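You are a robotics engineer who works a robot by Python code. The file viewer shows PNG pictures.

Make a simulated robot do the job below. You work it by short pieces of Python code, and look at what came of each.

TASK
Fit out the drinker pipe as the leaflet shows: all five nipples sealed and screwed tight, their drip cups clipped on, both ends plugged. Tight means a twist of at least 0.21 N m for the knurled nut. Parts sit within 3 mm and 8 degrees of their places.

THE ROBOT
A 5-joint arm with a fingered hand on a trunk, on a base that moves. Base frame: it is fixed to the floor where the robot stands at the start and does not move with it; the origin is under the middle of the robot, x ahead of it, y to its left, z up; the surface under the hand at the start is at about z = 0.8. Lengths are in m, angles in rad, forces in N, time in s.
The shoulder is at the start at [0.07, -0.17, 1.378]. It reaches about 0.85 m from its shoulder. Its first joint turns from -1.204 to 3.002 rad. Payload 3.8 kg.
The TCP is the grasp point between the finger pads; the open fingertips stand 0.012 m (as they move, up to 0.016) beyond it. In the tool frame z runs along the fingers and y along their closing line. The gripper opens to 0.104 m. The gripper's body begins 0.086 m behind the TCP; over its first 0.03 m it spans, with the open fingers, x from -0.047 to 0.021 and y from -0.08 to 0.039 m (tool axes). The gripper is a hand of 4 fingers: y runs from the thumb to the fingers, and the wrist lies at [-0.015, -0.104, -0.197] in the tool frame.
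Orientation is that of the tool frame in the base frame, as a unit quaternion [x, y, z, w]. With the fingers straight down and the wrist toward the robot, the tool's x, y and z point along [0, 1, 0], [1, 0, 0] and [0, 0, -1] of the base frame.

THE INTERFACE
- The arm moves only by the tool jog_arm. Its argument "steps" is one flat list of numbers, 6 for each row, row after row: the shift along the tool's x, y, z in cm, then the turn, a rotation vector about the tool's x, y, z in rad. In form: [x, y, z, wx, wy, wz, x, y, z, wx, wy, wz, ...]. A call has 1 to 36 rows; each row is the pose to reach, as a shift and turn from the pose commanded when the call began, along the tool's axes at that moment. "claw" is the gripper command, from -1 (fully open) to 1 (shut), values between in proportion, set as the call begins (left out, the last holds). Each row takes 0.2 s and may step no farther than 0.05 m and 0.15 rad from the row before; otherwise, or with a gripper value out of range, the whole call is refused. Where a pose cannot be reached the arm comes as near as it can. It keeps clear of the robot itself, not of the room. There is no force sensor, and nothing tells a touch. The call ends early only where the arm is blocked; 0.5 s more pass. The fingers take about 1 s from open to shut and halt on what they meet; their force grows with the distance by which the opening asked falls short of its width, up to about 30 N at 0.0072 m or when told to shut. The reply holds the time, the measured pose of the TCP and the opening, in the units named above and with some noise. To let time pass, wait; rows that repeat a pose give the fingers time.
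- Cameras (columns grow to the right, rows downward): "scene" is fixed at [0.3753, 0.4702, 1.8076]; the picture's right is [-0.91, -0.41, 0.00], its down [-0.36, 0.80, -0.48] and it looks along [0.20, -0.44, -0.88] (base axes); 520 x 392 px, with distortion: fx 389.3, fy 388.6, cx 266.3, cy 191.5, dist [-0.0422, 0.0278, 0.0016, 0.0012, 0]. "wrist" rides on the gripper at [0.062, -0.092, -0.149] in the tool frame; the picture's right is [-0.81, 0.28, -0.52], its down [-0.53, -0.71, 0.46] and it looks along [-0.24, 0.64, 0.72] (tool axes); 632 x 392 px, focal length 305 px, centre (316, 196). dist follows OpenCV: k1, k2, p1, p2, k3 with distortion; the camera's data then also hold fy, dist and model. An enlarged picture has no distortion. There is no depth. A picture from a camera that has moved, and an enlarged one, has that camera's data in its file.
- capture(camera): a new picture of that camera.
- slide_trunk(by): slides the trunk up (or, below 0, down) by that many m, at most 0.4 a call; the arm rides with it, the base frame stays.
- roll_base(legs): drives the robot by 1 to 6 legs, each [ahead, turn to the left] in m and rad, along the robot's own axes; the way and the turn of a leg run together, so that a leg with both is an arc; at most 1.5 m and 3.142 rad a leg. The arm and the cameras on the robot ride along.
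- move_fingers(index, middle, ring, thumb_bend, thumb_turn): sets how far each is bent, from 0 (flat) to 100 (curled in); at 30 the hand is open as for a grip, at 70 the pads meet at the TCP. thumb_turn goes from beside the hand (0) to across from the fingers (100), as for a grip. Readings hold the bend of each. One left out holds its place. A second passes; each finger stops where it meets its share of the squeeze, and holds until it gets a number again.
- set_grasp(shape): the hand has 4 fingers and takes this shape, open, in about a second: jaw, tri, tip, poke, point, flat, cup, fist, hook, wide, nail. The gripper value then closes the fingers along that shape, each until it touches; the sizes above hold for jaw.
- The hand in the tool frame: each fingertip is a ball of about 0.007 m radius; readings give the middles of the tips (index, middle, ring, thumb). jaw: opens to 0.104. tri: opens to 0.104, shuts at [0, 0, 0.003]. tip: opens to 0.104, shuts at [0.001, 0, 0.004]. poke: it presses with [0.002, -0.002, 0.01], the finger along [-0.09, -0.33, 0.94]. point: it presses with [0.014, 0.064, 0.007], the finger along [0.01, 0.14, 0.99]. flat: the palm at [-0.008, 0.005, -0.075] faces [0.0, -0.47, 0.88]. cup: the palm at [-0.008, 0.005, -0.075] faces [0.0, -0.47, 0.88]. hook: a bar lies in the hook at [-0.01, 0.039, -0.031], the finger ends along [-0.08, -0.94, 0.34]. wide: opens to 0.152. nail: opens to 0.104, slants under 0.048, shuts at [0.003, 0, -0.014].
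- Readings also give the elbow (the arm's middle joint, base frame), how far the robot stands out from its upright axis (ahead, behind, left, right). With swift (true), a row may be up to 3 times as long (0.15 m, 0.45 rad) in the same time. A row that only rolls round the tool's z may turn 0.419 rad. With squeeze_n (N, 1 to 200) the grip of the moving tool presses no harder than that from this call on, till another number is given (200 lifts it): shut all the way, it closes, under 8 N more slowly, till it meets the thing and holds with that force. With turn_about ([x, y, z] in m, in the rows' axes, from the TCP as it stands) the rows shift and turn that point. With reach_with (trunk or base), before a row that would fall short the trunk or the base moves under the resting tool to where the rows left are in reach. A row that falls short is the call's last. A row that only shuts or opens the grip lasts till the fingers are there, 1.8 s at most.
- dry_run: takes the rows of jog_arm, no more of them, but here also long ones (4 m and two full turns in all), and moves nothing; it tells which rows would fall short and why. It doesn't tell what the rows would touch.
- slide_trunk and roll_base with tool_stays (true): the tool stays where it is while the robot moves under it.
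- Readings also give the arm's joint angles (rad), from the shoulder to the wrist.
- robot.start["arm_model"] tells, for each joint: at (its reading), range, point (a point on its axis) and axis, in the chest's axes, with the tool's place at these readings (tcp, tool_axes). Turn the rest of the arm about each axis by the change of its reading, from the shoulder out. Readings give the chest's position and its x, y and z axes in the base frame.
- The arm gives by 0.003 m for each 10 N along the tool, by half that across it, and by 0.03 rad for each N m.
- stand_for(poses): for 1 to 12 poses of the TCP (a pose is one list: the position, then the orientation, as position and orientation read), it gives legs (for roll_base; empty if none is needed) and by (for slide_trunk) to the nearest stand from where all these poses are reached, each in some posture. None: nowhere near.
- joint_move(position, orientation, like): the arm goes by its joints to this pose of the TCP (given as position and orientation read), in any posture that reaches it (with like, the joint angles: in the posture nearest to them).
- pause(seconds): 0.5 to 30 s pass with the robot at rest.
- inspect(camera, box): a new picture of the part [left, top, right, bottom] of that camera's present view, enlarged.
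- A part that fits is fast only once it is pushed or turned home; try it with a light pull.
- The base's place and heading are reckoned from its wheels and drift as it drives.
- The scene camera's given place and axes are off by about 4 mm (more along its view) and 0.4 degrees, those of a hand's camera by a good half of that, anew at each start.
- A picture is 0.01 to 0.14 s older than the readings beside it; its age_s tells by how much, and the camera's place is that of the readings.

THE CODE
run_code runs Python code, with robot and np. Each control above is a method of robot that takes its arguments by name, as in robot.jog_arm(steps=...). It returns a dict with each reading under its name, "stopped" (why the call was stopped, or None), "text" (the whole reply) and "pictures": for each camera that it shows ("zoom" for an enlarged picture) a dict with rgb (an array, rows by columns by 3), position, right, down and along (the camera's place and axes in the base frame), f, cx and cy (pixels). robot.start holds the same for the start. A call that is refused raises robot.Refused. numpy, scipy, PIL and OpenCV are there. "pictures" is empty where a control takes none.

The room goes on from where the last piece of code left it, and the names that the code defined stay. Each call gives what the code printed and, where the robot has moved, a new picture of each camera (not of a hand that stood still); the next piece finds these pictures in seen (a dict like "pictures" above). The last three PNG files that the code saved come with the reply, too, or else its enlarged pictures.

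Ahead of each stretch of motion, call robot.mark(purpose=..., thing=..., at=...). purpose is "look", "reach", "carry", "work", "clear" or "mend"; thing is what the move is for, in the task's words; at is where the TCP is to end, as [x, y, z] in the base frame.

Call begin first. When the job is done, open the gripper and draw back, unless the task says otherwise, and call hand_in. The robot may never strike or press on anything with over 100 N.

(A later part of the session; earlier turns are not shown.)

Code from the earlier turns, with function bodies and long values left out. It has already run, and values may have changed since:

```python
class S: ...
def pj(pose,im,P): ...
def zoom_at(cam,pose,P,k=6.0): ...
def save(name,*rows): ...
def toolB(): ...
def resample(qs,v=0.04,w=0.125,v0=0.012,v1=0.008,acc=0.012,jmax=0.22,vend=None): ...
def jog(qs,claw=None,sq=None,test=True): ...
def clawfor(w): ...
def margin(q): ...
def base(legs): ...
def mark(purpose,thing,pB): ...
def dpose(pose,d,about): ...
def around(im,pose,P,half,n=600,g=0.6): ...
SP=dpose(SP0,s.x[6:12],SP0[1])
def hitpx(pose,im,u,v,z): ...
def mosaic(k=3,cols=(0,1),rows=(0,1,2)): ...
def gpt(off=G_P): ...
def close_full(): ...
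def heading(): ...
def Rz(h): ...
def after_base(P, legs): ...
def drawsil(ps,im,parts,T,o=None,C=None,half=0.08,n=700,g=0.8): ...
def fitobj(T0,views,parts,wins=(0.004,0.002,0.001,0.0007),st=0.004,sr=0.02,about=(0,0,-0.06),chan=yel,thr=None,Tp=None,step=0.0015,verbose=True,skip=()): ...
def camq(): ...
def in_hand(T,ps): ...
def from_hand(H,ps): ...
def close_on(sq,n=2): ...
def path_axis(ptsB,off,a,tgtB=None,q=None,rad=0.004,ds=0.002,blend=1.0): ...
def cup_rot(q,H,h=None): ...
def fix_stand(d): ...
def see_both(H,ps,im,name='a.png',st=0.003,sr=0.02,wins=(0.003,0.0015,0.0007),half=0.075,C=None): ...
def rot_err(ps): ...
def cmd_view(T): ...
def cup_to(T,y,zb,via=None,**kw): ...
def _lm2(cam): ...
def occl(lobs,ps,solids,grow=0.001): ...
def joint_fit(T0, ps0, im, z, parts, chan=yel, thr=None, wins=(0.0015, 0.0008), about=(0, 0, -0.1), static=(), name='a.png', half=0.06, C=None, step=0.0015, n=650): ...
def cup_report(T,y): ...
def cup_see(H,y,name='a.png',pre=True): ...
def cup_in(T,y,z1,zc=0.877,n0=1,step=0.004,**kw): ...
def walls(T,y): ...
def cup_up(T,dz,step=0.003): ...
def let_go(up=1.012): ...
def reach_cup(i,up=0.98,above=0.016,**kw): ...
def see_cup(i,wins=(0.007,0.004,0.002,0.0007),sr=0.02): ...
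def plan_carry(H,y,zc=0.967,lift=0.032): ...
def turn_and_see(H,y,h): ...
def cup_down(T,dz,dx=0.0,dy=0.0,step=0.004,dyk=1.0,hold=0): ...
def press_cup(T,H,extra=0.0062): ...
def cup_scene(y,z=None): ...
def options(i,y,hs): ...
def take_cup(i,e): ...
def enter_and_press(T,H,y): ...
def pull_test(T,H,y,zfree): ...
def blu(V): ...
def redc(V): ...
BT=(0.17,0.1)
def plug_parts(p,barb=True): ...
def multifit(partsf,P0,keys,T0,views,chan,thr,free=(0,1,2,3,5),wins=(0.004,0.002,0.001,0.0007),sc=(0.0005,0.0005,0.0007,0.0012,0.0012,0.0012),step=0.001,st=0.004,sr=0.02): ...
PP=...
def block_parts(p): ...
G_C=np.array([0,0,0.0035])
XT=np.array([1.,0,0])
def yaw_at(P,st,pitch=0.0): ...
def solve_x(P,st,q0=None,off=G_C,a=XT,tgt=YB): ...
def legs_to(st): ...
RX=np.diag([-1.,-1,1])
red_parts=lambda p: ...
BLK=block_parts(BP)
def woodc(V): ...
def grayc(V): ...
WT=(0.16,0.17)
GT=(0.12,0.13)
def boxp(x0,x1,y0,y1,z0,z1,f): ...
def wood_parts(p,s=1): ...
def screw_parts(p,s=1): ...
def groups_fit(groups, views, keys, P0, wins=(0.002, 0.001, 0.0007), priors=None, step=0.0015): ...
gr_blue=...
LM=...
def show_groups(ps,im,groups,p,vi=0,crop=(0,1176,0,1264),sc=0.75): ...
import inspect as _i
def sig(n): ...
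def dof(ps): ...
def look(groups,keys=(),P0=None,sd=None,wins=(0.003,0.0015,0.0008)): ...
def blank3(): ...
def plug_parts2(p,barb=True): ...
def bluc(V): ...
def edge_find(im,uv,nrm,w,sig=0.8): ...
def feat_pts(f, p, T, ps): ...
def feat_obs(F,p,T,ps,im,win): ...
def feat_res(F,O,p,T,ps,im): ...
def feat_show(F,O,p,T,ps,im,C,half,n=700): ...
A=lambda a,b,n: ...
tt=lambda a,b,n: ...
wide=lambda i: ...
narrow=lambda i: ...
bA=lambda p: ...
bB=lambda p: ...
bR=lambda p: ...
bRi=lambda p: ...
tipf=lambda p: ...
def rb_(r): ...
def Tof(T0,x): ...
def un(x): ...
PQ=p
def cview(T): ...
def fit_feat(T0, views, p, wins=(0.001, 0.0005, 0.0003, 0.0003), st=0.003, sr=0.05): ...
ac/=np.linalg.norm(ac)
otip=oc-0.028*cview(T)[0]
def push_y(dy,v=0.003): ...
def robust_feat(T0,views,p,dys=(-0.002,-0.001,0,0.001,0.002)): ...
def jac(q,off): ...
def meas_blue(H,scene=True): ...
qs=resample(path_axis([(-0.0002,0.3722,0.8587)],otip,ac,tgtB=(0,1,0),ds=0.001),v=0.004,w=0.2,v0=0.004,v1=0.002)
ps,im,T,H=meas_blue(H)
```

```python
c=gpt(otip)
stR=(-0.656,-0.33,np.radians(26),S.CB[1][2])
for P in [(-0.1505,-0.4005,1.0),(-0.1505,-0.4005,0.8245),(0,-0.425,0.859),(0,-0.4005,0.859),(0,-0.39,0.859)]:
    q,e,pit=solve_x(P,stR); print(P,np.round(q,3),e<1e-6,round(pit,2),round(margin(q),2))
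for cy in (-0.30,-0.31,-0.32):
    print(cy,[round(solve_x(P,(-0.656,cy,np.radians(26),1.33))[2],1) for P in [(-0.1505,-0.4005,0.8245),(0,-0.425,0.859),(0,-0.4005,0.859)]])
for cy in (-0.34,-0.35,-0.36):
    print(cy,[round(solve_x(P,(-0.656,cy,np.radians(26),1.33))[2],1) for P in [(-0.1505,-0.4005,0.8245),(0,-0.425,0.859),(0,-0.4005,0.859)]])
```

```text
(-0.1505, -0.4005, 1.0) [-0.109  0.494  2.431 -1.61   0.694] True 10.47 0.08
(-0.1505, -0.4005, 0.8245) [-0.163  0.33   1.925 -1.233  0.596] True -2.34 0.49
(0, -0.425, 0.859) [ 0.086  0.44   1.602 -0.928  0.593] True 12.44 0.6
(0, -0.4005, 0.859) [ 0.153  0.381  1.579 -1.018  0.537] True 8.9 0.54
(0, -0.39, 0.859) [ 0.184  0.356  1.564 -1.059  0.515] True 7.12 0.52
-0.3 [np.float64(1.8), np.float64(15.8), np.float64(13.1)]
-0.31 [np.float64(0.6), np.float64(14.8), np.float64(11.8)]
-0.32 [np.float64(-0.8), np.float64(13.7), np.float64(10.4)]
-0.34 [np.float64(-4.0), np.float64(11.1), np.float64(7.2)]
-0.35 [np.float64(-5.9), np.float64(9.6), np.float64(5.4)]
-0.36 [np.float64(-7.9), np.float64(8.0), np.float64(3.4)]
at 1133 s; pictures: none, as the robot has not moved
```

```python
stR=(-0.656,-0.345,np.radians(26),S.CB[1][2])
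h0=heading(); v_=np.array(stR[:2])-S.CB[1][:2]; a_=np.arctan2(-v_[1],-v_[0])
legs=[(0,a_-h0),(-np.linalg.norm(v_),0),(0,stR[2]-a_)]; print(legs)
PR=np.array([-0.1505,-0.399,0.8245])
Pn,c_,h_=after_base(PR+[0,-0.002,0.125],legs); print(Pn,c_,np.degrees(h_))
mark('clear','blue connector',Pn+[0,0,0.0035])
# ease the pull, open, then lift
c=gpt(otip); q1=path_axis([c+[0,-0.003,0]],otip,ac,ds=0.001)
jog(np.array([q1[-1]]*3),claw=clawfor(0.048)); print(S.r['grip_width'],S.r['fingertips'])
g=gpt(G_C)
qs=resample(path_axis([g+[-0.004,0,0.06],Pn],G_C,XT,tgtB=Rz(h0-h_)@np.array([0,1,0]),rad=0.03),v=0.04,v0=0.01,v1=0.01); print(len(qs),min(margin(q) for q in qs))
jog(qs)
zs=zoom_at('scene',SP,[0,0.40,0.859],6)
psb,imb,_=look(gr_blue[:3]); zw=zoom_at('wrist',psb,[0,0.40,0.859],5)
TB=(np.eye(3),np.array([0,0.399,0.859])); PLB=plug_parts2(dict(PQ,cb=0.0015))
save('a.png',[drawsil(psb,zw,PLB,TB,None,TB[1],0.05,600),around(zs,SP,TB[1],0.05,600)['rgb']])
```

```text
[(0, np.float64(1.0939768704096813)), (np.float64(-0.8149703418821032), 0), (0, np.float64(-1.1173941854966047))]
[-0.1496  0.4258  0.9495] [-0.656  -0.345   1.3299] 26.0
0.045 [[0.0097, 0.03, 0.0042], [-0.0089, 0.0298, 0.0025], [-0.0254, -0.0057, -0.0609], [0.0003, -0.0331, 0.0023]]
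7 0.2324083563744117
[(0, 0, 26, 0.08), (1, 0, 74, 0.09), (2, 0, 29, 0.17)]
x [ 0.88  0.28 -0.18 -1.06  1.23 -0.21] sd [0.33 0.44 0.46 2.69 2.55 1.48]
d [ 3.4  -0.27  1.2 ] [ 0.54 -0.68 -0.41]
at 1136 s; pictures: scene, wrist, a.png
```

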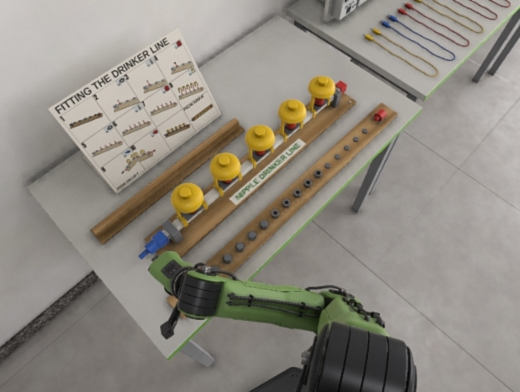

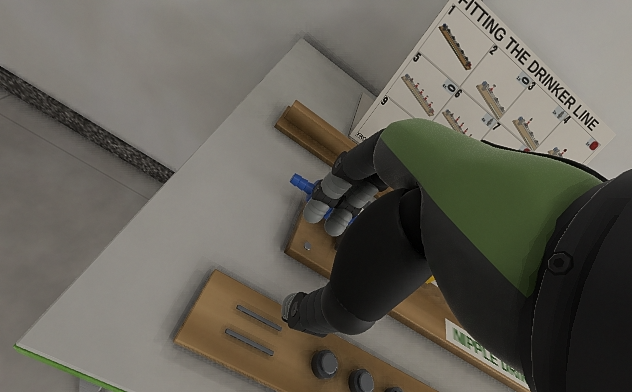

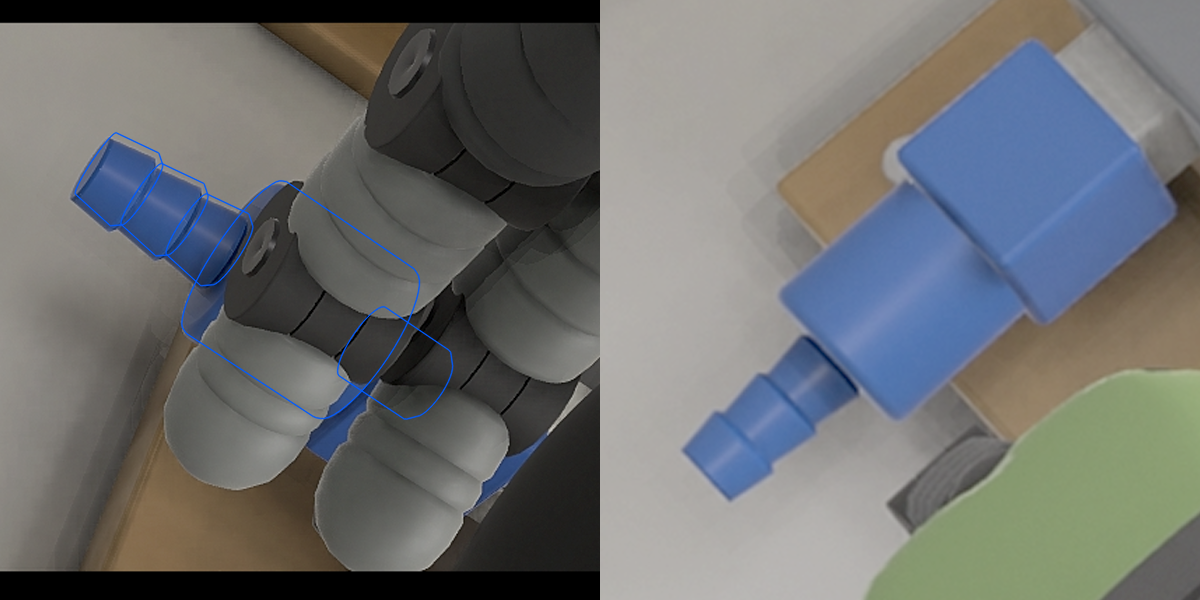

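```python
mark('reach','red plug',PR+[0,-0.002,0.1285])
base(legs); print(S.r['stopped'],S.r['chest position'],S.r['robot x, y, heading'])
print(toolB())
import types
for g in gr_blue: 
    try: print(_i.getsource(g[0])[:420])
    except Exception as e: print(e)
```

```text
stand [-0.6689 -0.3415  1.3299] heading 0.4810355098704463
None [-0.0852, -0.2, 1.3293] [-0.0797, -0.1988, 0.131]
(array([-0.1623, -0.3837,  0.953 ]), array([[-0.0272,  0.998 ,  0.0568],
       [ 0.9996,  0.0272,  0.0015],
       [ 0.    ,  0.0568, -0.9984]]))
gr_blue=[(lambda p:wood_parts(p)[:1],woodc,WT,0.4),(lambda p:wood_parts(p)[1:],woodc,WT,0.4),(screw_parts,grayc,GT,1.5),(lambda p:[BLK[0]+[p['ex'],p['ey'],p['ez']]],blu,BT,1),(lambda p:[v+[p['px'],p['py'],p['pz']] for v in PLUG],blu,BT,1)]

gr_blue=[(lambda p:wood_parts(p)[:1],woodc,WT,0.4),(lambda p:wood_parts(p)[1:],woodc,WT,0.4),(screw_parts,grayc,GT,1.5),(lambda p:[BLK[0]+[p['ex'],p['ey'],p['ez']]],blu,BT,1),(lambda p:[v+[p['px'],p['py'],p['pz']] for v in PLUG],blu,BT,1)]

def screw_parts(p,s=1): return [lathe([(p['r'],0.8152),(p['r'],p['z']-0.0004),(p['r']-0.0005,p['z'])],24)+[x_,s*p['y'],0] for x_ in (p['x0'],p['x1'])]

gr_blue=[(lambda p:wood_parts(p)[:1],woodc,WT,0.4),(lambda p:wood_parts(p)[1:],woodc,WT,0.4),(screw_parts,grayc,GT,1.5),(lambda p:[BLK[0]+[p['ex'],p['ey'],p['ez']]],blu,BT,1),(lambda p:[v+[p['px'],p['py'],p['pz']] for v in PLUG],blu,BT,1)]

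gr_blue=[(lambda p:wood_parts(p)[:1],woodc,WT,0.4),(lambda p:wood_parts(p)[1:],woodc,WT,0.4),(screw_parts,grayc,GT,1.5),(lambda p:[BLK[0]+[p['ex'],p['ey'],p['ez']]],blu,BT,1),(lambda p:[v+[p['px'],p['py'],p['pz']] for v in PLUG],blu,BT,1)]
at 1145 s; pictures: scene, wrist
```

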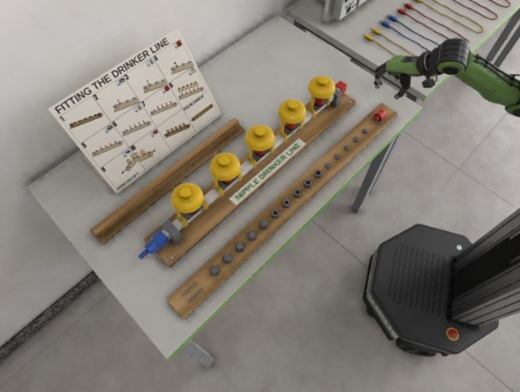

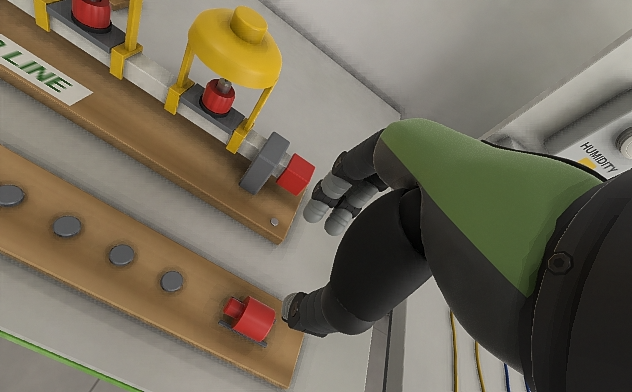

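```python
S.zc=S.r['chest position'][2]
w=seen['wrist']; pq=camq()
a1=hitpx(pq,w,274,222,0.817); a2=hitpx(pq,w,254,318,0.8245); a3=hitpx(pq,w,296,174,0.859); print(a1,a2,a3)
imR=mosaic()
print(RX if 'RX' in globals() else None)
PLR=plug_parts(PP,False)
def red_plug(p): return [v@np.diag([1,-1,-1])+[p['px'],-p['py'],p['pz']] for v in PLR]
gr_red=[(lambda p:wood_parts(p,-1)[:1],woodc,WT,0.4),(lambda p:wood_parts(p,-1)[1:],woodc,WT,0.4),(lambda p:screw_parts(p,-1),grayc,GT,1.5),(lambda p:[BLK[0]+[p['ex'],-p['ey'],p['ez']]],redc,BT,1),(red_plug,redc,BT,1)]
from scipy.optimize import least_squares
Pw=np.array([[-0.04,-0.38,0.817],[-0.1505,-0.399,0.8245],[0,-0.37,0.859]]); uv=np.array([[274,222],[254,318],[296,174.]])
tb=toolB()[0]
f=lambda x:np.r_[(pj(dpose(pq,np.r_[x[0],x[1],0,0,0,x[2]],tb),w,Pw)-uv).ravel(),x[2]/0.03]
s=least_squares(f,np.zeros(3),x_scale=1e-3); print(s.x,s.fun.round(1))
p0=dpose(pq,np.r_[s.x[0],s.x[1],0,0,0,s.x[2]],tb)
p_,cams_,x_=groups_fit(gr_red,[(p0,imR,np.r_[0.004,0.004,0.001,0.003,0.003,0.02],tb)],['px','py','pz'],LM,wins=(0.004,0.002,0.001,0.0007))
print(np.round(x_*1e3,2)); psR=cams_[0]; d=dof(psR); print('d',np.round(d[:3]*1e3,2),np.round(np.degrees(d[3:]),2))
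save('a.png',show_groups(psR,imR,gr_red,p_))
```

```text
[-0.0512 -0.3785  0.817 ] [-0.1598 -0.3988  0.8245] [-0.0084 -0.369   0.859 ]
[[-1.  0.  0.]
 [ 0. -1.  0.]
 [ 0.  0.  1.]]
[ 0.0096 -0.0003 -0.0066] [ 0.8 -0.8 -0.2  0.2 -0.6  0.6 -0.2]
[(0, 0, 61, 0.11), (1, 0, 101, 0.05), (2, 0, 29, 0.26), (3, 0, 70, 0.14), (4, 0, 87, 0.15)]
[ 0.19 -0.06 -0.29  0.75 -0.84 -0.22 -0.41  0.15  6.95]
d [12.42 -0.4   0.57] [ 0.67 -0.52 -0.36]
at 1145 s; pictures: a.png
```

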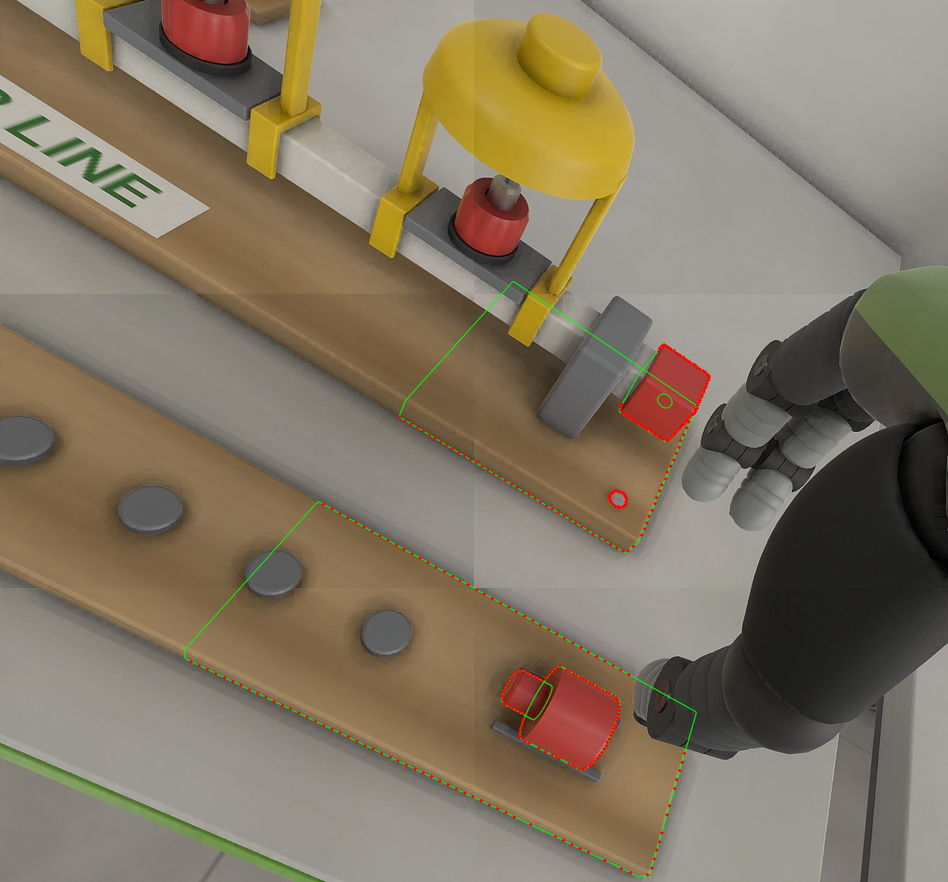

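```python
fix_stand(d); PR=np.array([-0.1503,-0.3999,0.8245]); LMR=dict(LM)
zr=zoom_at('wrist',psR,PR+[0,0.005,0],6); zb=zoom_at('wrist',psR,[0,-0.37,0.859],6)
spA=lambda p:(p['rs'],-p['hb']-0.0005); spB=lambda p:(p['rs'],-p['hb']-p['ls']+p['ch']); spT=lambda p:(p['rs']-p['ch'],-p['hb']-p['ls'])
TR0=(RX.copy(),PR.copy())
Fr=[('limb',spA,spB,s,tt(0.45,0.9,7)) for s in (1,-1)]+[('limb',bA,bB,s,tt(0.1,0.9,14)) for s in (1,-1)]+[('rim',spT,A(120,240,10)),('rim',spT,A(-60,60,10)),('rim',bR,A(-70,70,14))]
Or=feat_obs(Fr,PQ,TR0,psR,zr,0.0006)
save('a.png',[feat_show(Fr,Or,PQ,TR0,psR,zr,PR+[0,0.005,0],0.028,750),around(zb,psR,[0,-0.37,0.859],0.04,750)['rgb']])
st=(S.CB[1][0],S.CB[1][1],heading(),S.CB[1][2])
print([round(solve_x(P,st)[2],1) for P in [(-0.1505,-0.4005,0.8245),(0,-0.425,0.859),(0,-0.4005,0.859)]])
```

```text
stand [-0.6586 -0.3428  1.3299] 27.58
[np.float64(-3.4), np.float64(11.4), np.float64(7.9)]
at 1145 s; pictures: a.png
```

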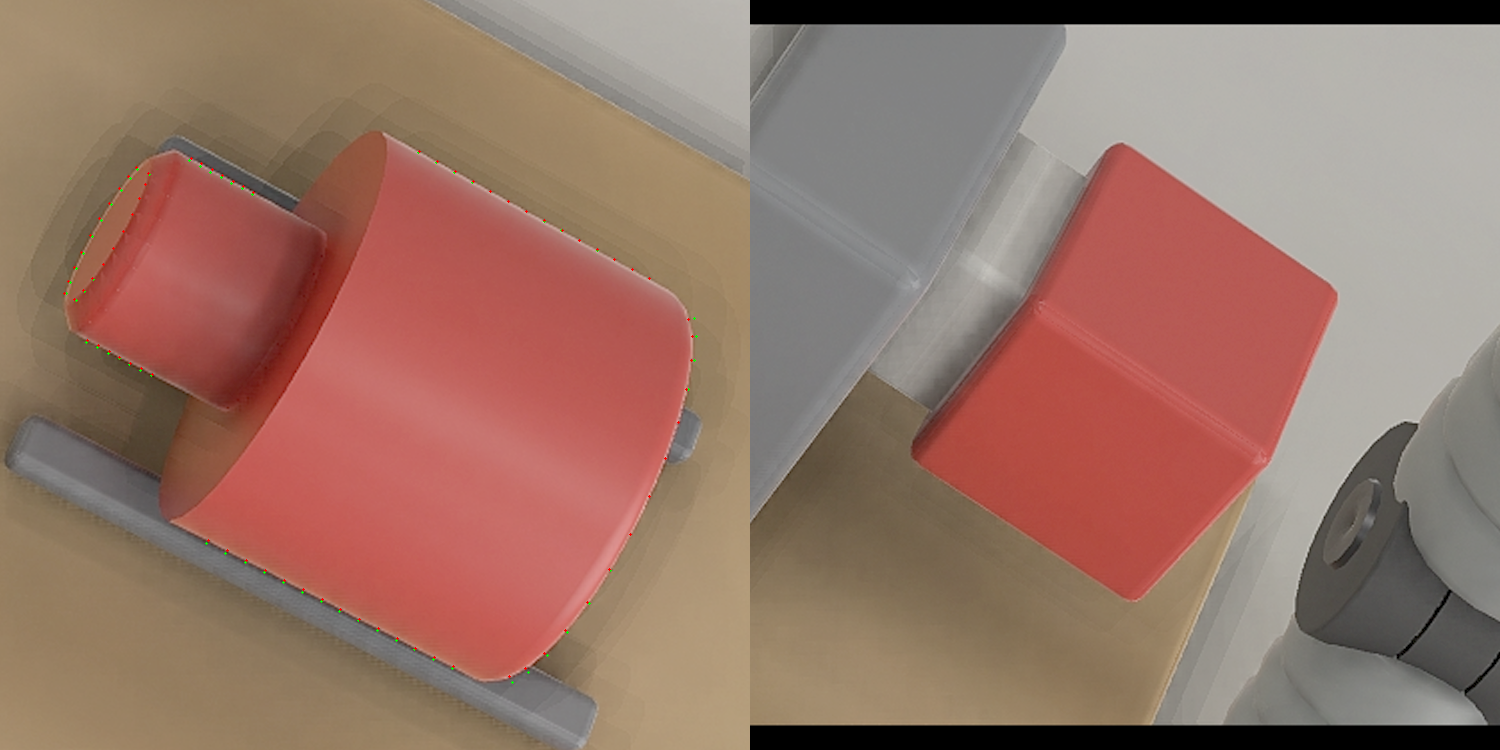

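```python
bI=lambda p:(p['rb'],-p['hb'])
Fr=[('limb',spA,spB,s,tt(0.45,0.9,7)) for s in (1,-1)]+[('limb',bA,bB,s,tt(0.1,0.9,14)) for s in (1,-1)]+[('rim',spT,A(130,230,10)),('rim',spT,A(-60,60,10)),('rim',bR,A(-70,70,14)),('rim',bI,A(-75,75,24))]
keys=['rs','ls','ch','hb']; x=np.zeros(7); P4=dict(PQ)
def un(x):
    p=dict(P4); p.update({k:P4[k]+x[i] for i,k in enumerate(keys)}); return p,(RX,PR+x[4:7])
for win in (0.0006,0.0004,0.0003):
    p,Ta=un(x); Or=feat_obs(Fr,p,Ta,psR,zr,win)
    s=least_squares(lambda x:np.r_[rb_(np.concatenate(feat_res(Fr,Or,*un(x),psR,zr))/0.00006)*0.6,x/0.001],x,x_scale=1e-3); x=s.x
PRD,Ta=un(x); print({k:round(PRD[k]*1e3,2) for k in keys},np.round(Ta[1]*1e3,2),[round(float(np.median(np.abs(r)))*1e3,3) for r in feat_res(Fr,Or,PRD,Ta,psR,zr)])
OFFR=-0.0015
mark('reach','red plug',PR+[0,OFFR,0.0035])
tgt=PR+[0,OFFR,0]-np.array([0.0042,0.002,0.0007])
qs=resample(path_axis([tgt+[0,0,0.05],tgt],G_C,XT,tgtB=(0,1,0),rad=0.03,blend=0.6),v=0.035,v0=0.012,v1=0.005,acc=0.006); print(len(qs)); jog(qs)
ps,im,p=look(gr_red)
H=in_hand((RX,PR),ps); print('plug in hand',np.round(H[1]*1e3,2),np.round(H[0][:,1],4))
save('a.png',show_groups(ps,im,gr_red,p))
```

```text
{'rs': np.float64(7.03), 'ls': np.float64(14.21), 'ch': np.float64(1.2), 'hb': np.float64(13.91)} [-149.9 -400.2  823.8] [0.032, 0.024, 0.052, 0.025, 0.016, 0.044, 0.063, 0.036]
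7
[(0, 0, 59, 0.13), (1, 0, 90, 0.07), (2, 0, 27, 0.21), (3, 0, 74, 0.11), (4, 0, 58, 0.13)]
x [-0.75  0.91 -0.38  0.57  1.52  1.26] sd [0.11 0.14 0.25 1.75 1.53 1.03]
d [3.69 1.64 0.53] [ 0.65 -0.59 -0.33]
plug in hand [1.83 0.46 3.33] [-0.9999  0.0052 -0.0116]
at 1147 s; pictures: scene, wrist, a.png
```

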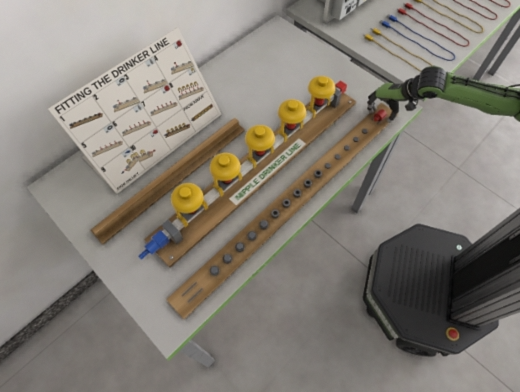

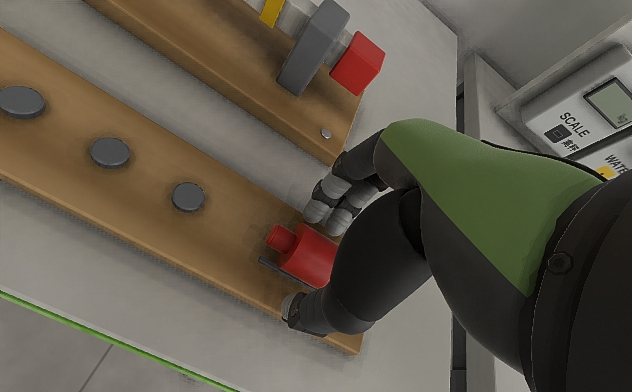

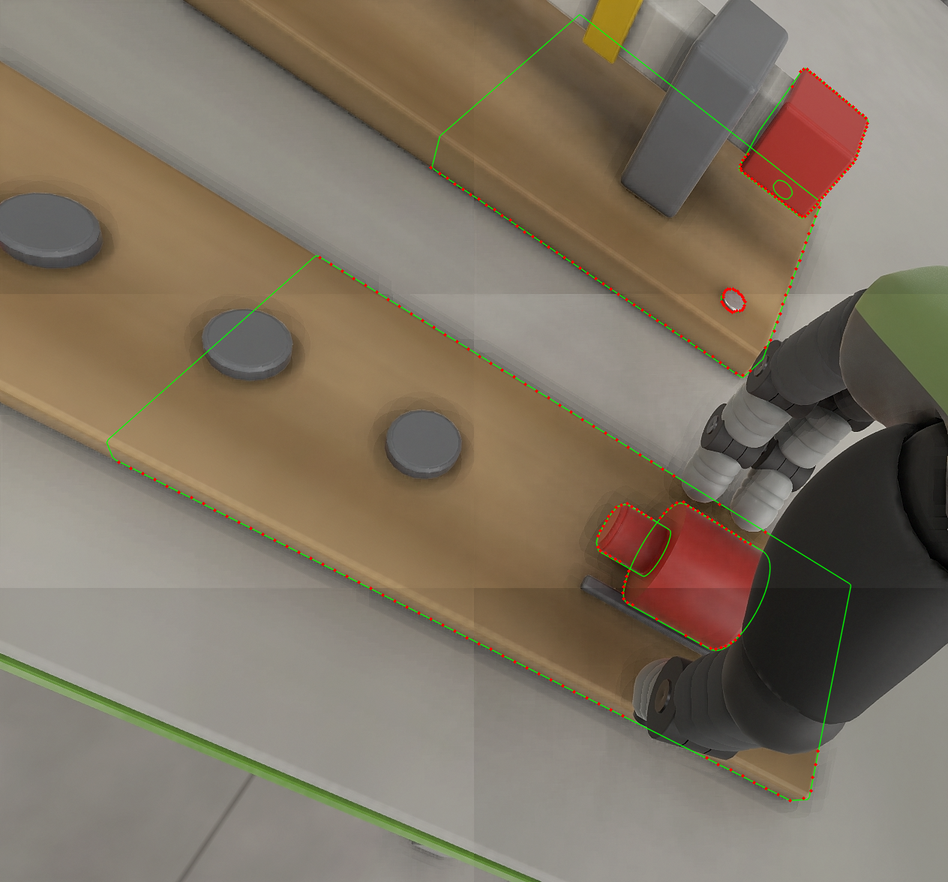

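```python
r=close_on(10,2); r=close_full(); print(r['grip_width'])
Frw=[('limb',spA,spB,s,tt(0.5,0.9,7)) for s in (1,-1)]+[('rim',spT,A(130,230,10)),('rim',spT,A(-60,60,10)),('rim',bI,A(-70,70,24))]
ps,im,p=look(gr_red[:4]); T0=(RX,PR.copy())
for s in (1,-1): print(s,pj(ps,im,feat_pts(('limb',bA,bB,s,tt(0.1,0.9,2)),PRD,T0,ps)[0]).round())
zw=zoom_at('wrist',ps,PR+[0,0.012,0],6); zs=zoom_at('scene',SP,PR+[0,0.0,0],6)
Ow=feat_obs(Frw,PRD,T0,ps,zw,0.001)
save('a.png',[feat_show(Frw,Ow,PRD,T0,ps,zw,PR+[0,0.012,0],0.028,700),drawsil(SP,zs,PLR,T0,None,PR,0.05,700)])
```

```text
shut [61.0, 61.0, 98.0, 60.0, 100.0] [[0.0088, 0.0181, 0.0037], [-0.0085, 0.0189, 0.003], [-0.0246, -0.007, -0.0587], [-0.0002, -0.0212, 0.0024]]
shut [62.0, 61.0, 100.0, 62.0, 100.0] [[0.0095, 0.0166, 0.0047], [-0.0085, 0.0189, 0.003], [-0.0254, -0.0049, -0.0656], [-0.0009, -0.0205, 0.0032]]
0.0202
[(0, 0, 60, 0.14), (1, 0, 96, 0.03), (2, 0, 28, 0.16), (3, 0, 75, 0.09)]
x [-0.35  0.24 -0.02 -1.73  2.28  0.19] sd [0.11 0.18 0.27 1.83 1.69 1.23]
d [3.81 1.86 0.74] [ 0.64 -0.54 -0.39]
1 [[1008.  729.]
 [ 925.  679.]]
-1 [[936. 860.]
 [849. 813.]]
at 1150 s; pictures: scene, wrist, a.png
```

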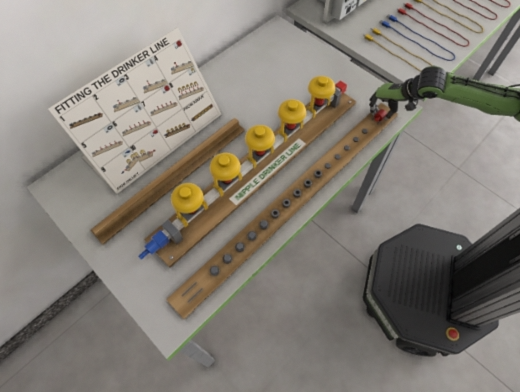

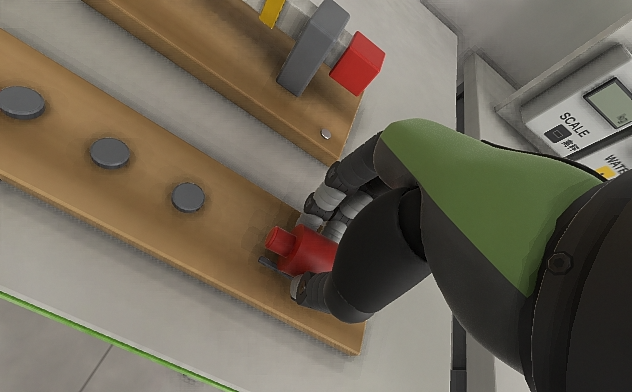

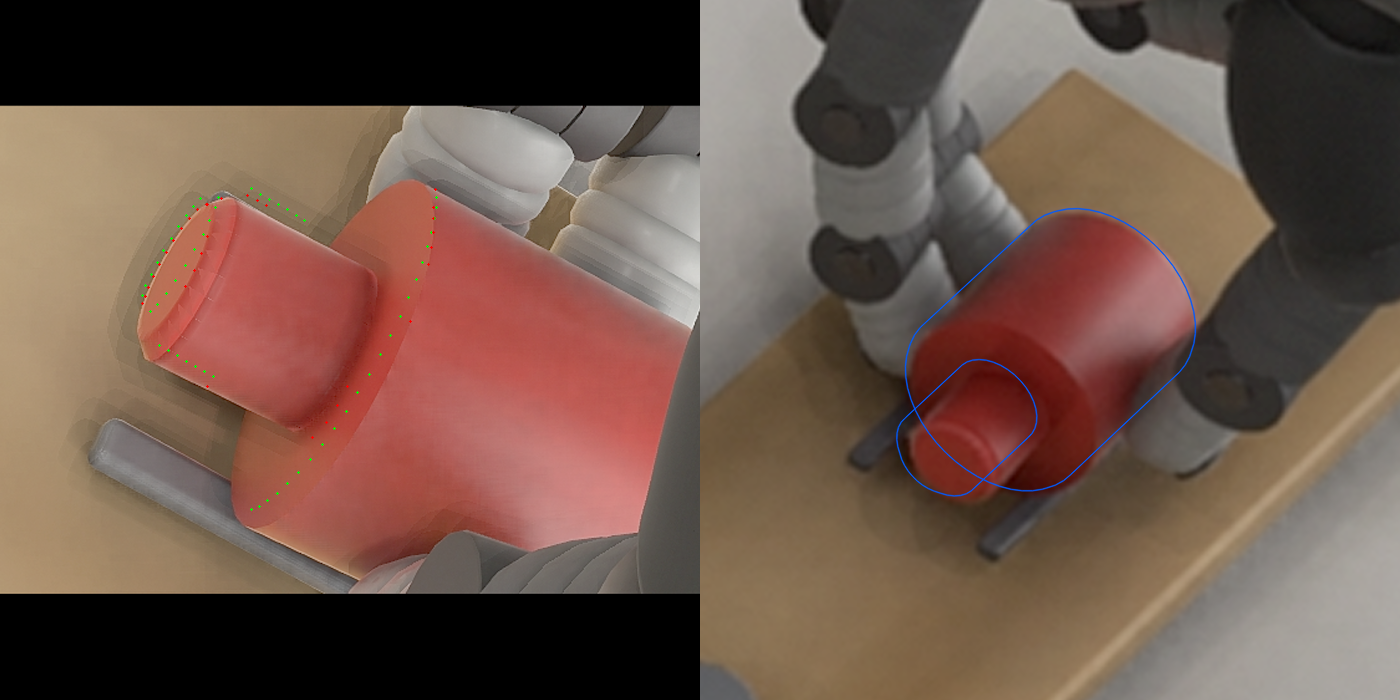

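```python
offp=np.array([0.0018,-0.0015,0.0035]); ap=np.array([1,0.0,0.01]); ap/=np.linalg.norm(ap)
mark('carry','red plug',[0,-0.4005,0.8625])
c0=gpt(offp); print(c0)
dl=np.array([0.0033,0.0005,0.0018])
W=np.array([[c0[0],c0[1],0.848],[-0.115,-0.423,0.868],[-0.03,-0.423,0.860],[0,-0.423,0.859]]); W[1:]-=dl
qa=path_axis([c0+[0,0,0.012]],offp,ap)
qb=path_axis(list(W),offp,ap,tgtB=(0,1,0),q=qa[-1],rad=0.02,blend=0.7)
qs=resample(np.vstack([qa,qb[1:]]),v=0.03,v0=0.007,v1=0.005,acc=0.008); print(len(qs)); r=jog(qs); print(r['fingertips'])
GR=[gr_red[i] for i in (0,2,3)]
ps,im,p=look(GR)
HR=(RX.copy()@np.eye(3),offp); HR=(np.array([[0,-1,0],[-1,0,0],[0,0,-1.]]),offp); T0=from_hand(HR,ps); print(T0)
zw=zoom_at('wrist',ps,T0[1]+[0,0.014,0],6); zs=zoom_at('scene',SP,T0[1]+[0,0.015,0],6)
save('a.png',[drawsil(ps,zw,PLR,T0,None,T0[1]+[0,0.014,0],0.03,700),drawsil(SP,zs,PLR,T0,None,T0[1]+[0,0.015,0],0.05,700)])
save('b.png',show_groups(ps,im,GR,p,0,(300,1176,300,1264),1.0))
```

```text
[-0.156  -0.4016  0.8239]
9
[[0.0105, 0.0184, 0.0043], [-0.0083, 0.0181, 0.0026], [-0.0247, -0.0042, -0.0663], [0.0015, -0.0197, 0.0022]]
[(0, 0, 65, 0.03), (1, 0, 35, 0.13), (2, 0, 94, 0.14)]
x [-1.64  0.42 -1.46 -0.57 -0.59  0.68] sd [0.22 0.07 0.24 1.85 2.74 1.82]
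d [2.03 1.48 1.37] [ 0.77 -0.5  -0.43]
(array([[-0.9764, -0.0054, -0.2158],
       [ 0.0103, -0.9997, -0.0216],
       [-0.2156, -0.0233,  0.9762]]), array([-0.0012, -0.422 ,  0.8586]))
at 1152 s; pictures: scene, wrist, a.png, b.png
```

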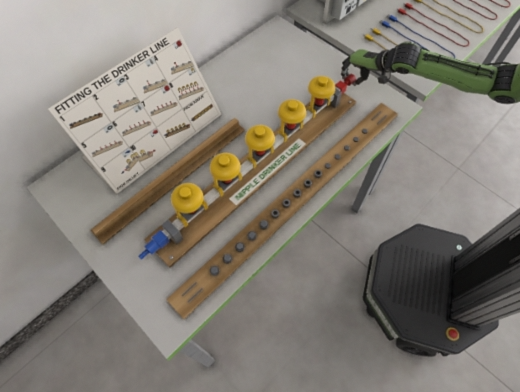

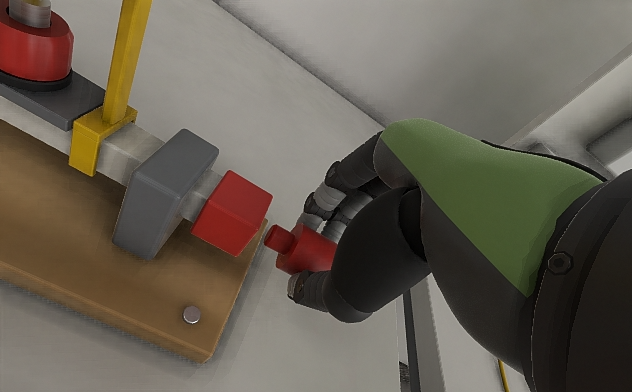

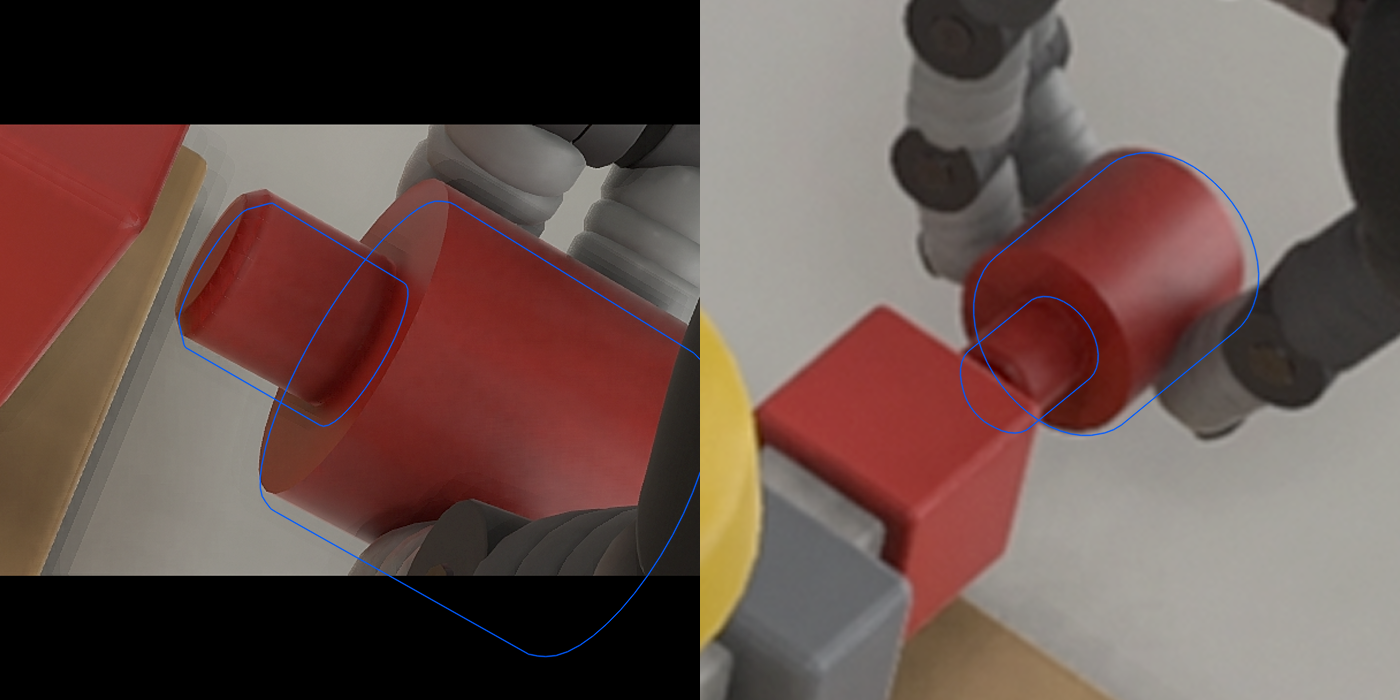

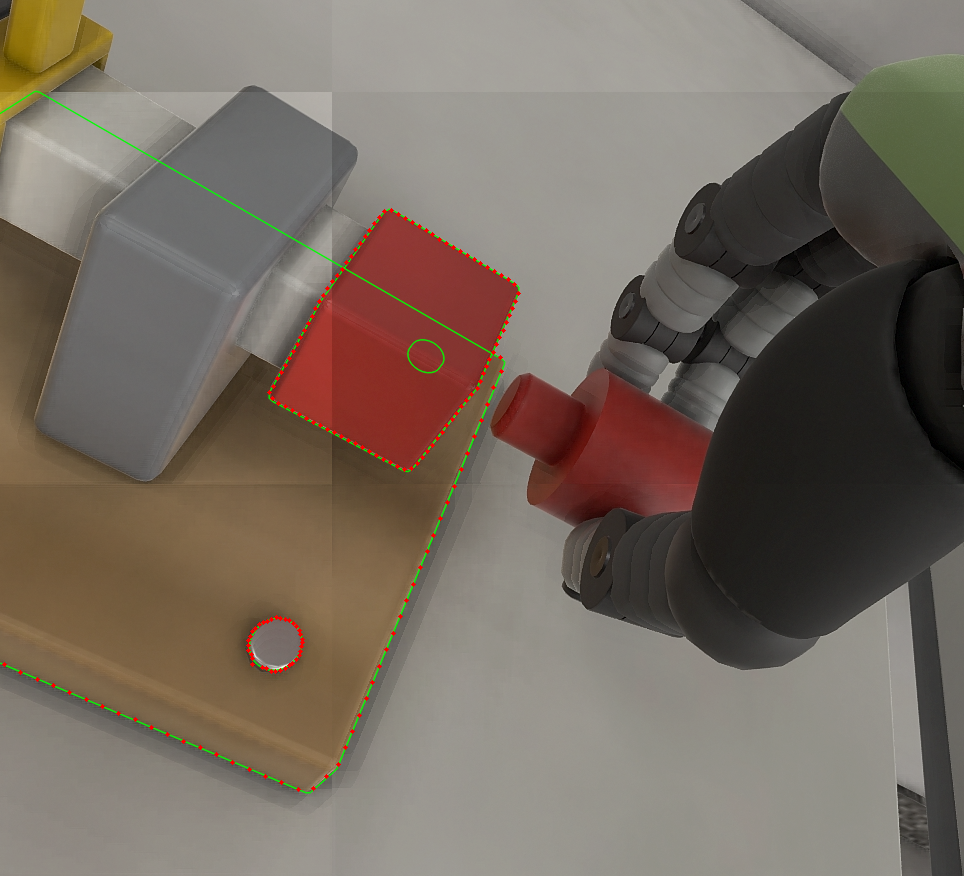

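```python
Frw=[('limb',spA,spB,s,tt(0.55,0.9,7)) for s in (1,-1)]+[('rim',spT,A(130,230,10)),('rim',spT,A(-60,60,10)),('rim',bI,A(-70,70,24)),('limb',bA,bB,1,tt(0.3,0.95,14)),('limb',bA,bB,-1,tt(0.8,0.98,5)),('rim',bI,A(95,120,6)),('rim',bI,A(240,265,6))]
Frs=[('limb',bA,bB,s,tt(0.2,0.9,6)) for s in (1,-1)]+[('rim',bR,A(-60,60,10)),('rim',bI,A(-60,60,8))]
def meas_red(H,full=True,first=False):
    ps,im,p=look(GR); T0=from_hand(H,ps)
    zw=zoom_at('wrist',ps,T0[1]+[0,0.014,0],6); zs=zoom_at('scene',SP,T0[1]+[0,0.015,0],6)
    if first: T0=fitobj(T0,[(ps,im)],PLR,wins=(0.003,0.0015,0.0008),st=0.002,sr=0.03,about=(0,0,0),chan=redc,thr=BT,step=0.0008)
    F=Frw if full else Frw[4:7]+Frw[7:]
    T=robust_feat(T0,[(F,ps,zw,0.00006),(Frs,SP,zs,0.0002)],PRD,dys=(-0.003,-0.002,-0.001,0,0.001,0.002,0.003)); Hn=in_hand(T,ps)
    print('in hand',np.round(Hn[1]*1e3,2),np.round(Hn[0][:,1],4),'chest',S.r['chest axes'][2],S.r['fingertips'])
    sp_=SP
    save('a.png',[drawsil(ps,zw,PLR,T,None,T[1]+[0,0.014,0],0.03,600),drawsil(SP,zs,PLR,T,None,T[1]+[0,0.01,0],0.04,600)])
    return ps,im,T,Hn
ps,im,T,H=meas_red(HR,first=True); save('b.png',S.pics)
```

```text
[(0, 0, 65, 0.03), (1, 0, 35, 0.09), (2, 0, 94, 0.13)]
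x [-1.63  0.42 -1.45 -0.59 -0.61  0.83] sd [0.22 0.07 0.24 1.84 2.75 1.84]
d [2.04 1.49 1.38] [ 0.77 -0.5  -0.43]
fit at [   0.4 -421.1  859.1] rot [  19.2     1.21 -177.76] sd [0.82 0.21 0.75] [0.8  1.71 0.77] [(83, 0.07)]
68 plug [   0.95 -421.43  858.63] axis [ 0.0242 -0.9997 -0.0093] tip [   0.28 -393.44  858.89] sd [0.18 0.06 0.18] [0.12 0.13] scene [ 0.04 -0.11] [0.024, 0.233]
in hand [2.34 0.62 3.95] [-0.9995  0.0317 -0.0073] chest [0.0003, -0.0002, 1.0] [[0.0105, 0.0184, 0.0043], [-0.0083, 0.0181, 0.0026], [-0.0247, -0.0042, -0.0663], [0.0015, -0.0197, 0.0022]]
at 1152 s; pictures: a.png, b.png
```

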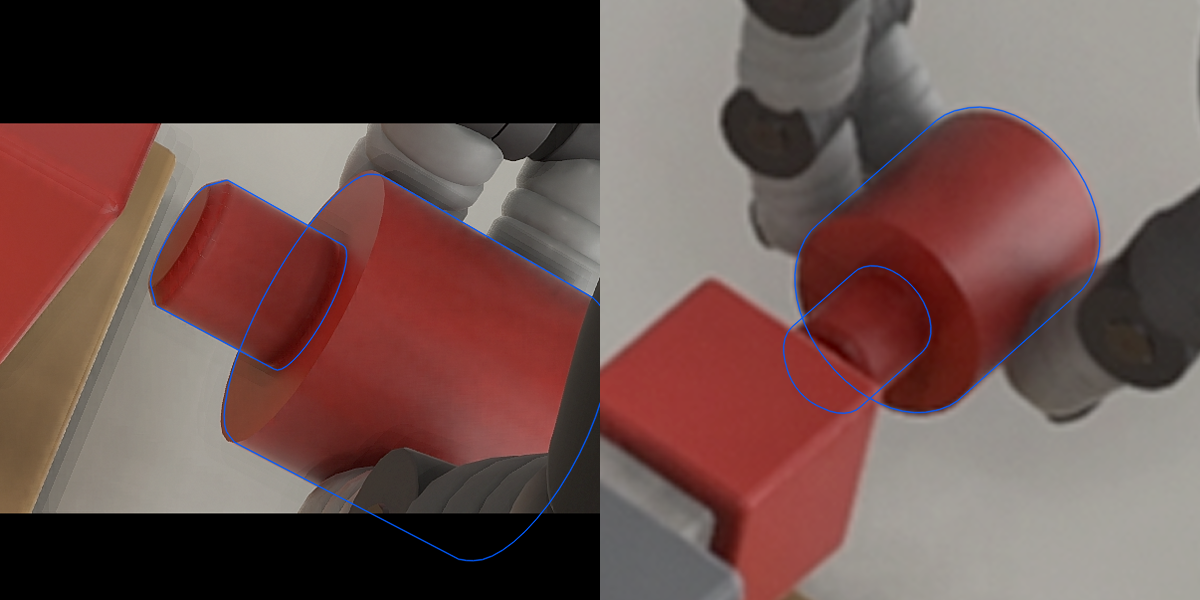

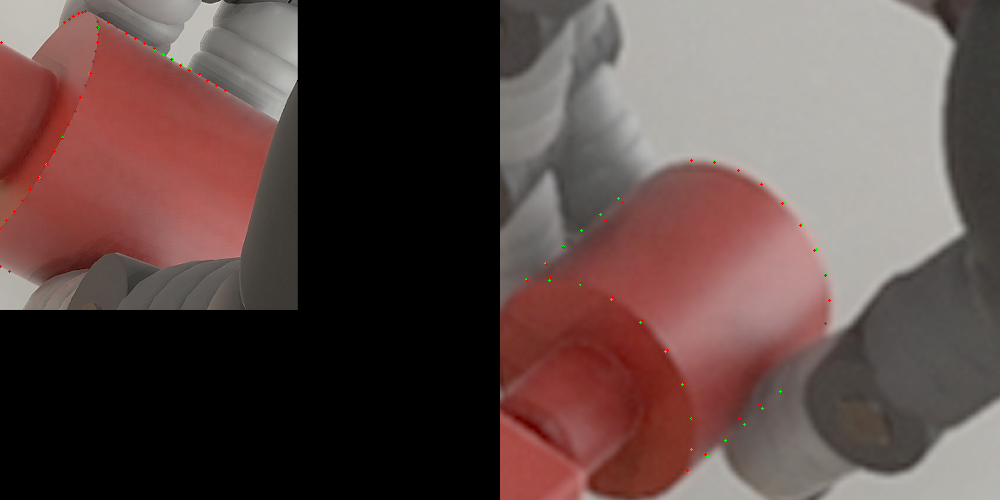

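```python
a_,oc=cview(T); ac=-a_; otip=oc+0.028*ac
mark('work','red plug',[0,-0.4005,0.8625])
qs=resample(path_axis([(0,-0.388,0.859),(0,-0.376,0.859)],otip,ac,tgtB=(0,1,0),blend=0.35,ds=0.001,rad=0.001),v=0.004,w=0.2,v0=0.004,v1=0.003); print(len(qs))
jog(qs); ps,im,T,H=meas_red(H,full=False)
```

```text
7
[(0, 0, 66, 0.04), (1, 0, 35, 0.15), (2, 0, 70, 0.09)]
x [-0.41 -0.5  -0.35 -0.57 -1.   -0.3 ] sd [0.22 0.11 0.29 2.12 2.7  1.77]
d [ 2.99 -0.7   1.62] [ 0.53 -0.45 -0.53]
52 plug [   0.71 -406.72  859.46] axis [ 0.0069 -0.9996  0.0286] tip [   0.52 -378.73  858.66] sd [0.19 0.08 0.22] [0.13 0.13] scene [0.07 0.12] [0.011, 0.258]
in hand [1.79 0.55 3.9 ] [-0.9986  0.0428 -0.0313] chest [0.0002, -0.0009, 1.0] [[0.0105, 0.0184, 0.0043], [-0.0081, 0.0186, 0.004], [-0.0247, -0.0042, -0.0663], [-0.0005, -0.02, 0.0035]]
at 1154 s; pictures: scene, wrist, a.png
```

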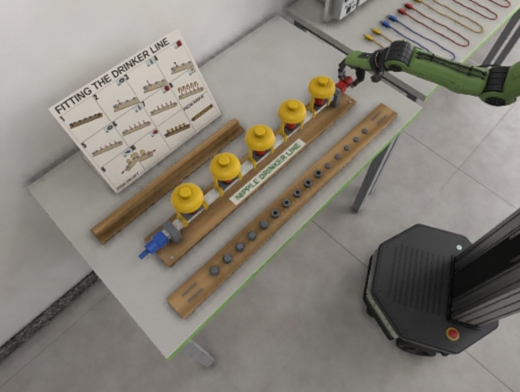

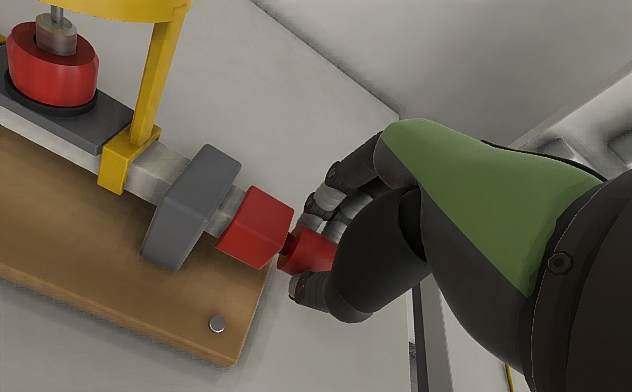

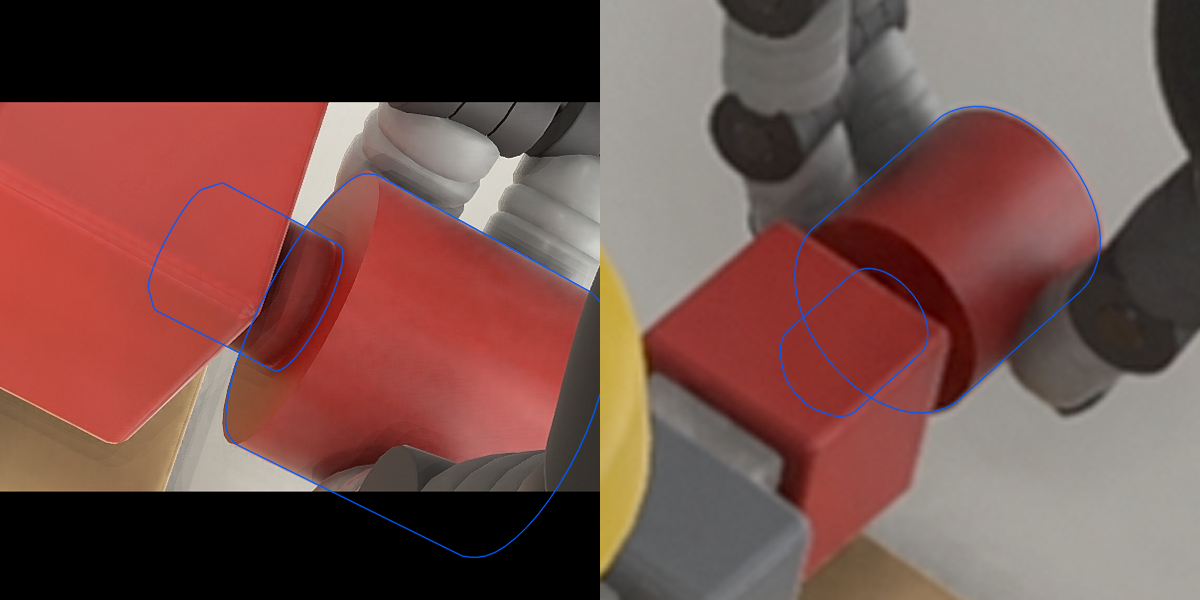

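```python
push_y(0.0125,v=0.0025); ps,im,T,H=meas_red(H,full=False)
```

```text
6 rows; tip cmd [  -0.  -363.5  859. ]
[(0, 0, 64, 0.04), (1, 0, 35, 0.1), (2, 0, 55, 0.05)]
x [-0.54 -0.88 -0.98 -0.08 -1.31  0.42] sd [0.21 0.15 0.3  2.5  2.76 1.68]
d [ 3.04 -4.67  0.93] [ 0.35 -0.5  -0.79]
34 plug [   0.87 -399.21  858.83] axis [ 0.0145 -0.9998  0.01  ] tip [   0.47 -371.21  858.55] sd [0.2  0.15 0.25] [0.39 0.35] scene [ 0.21 -0.05] [0.008, 0.153]
in hand [0.79 0.72 3.93] [-0.9986  0.0513 -0.0091] chest [-0.0001, -0.0024, 1.0] [[0.0105, 0.0184, 0.0043], [-0.0081, 0.0186, 0.004], [-0.0247, -0.0042, -0.0663], [-0.0013, -0.0192, 0.0027]]
at 1156 s; pictures: scene, wrist, a.png
```

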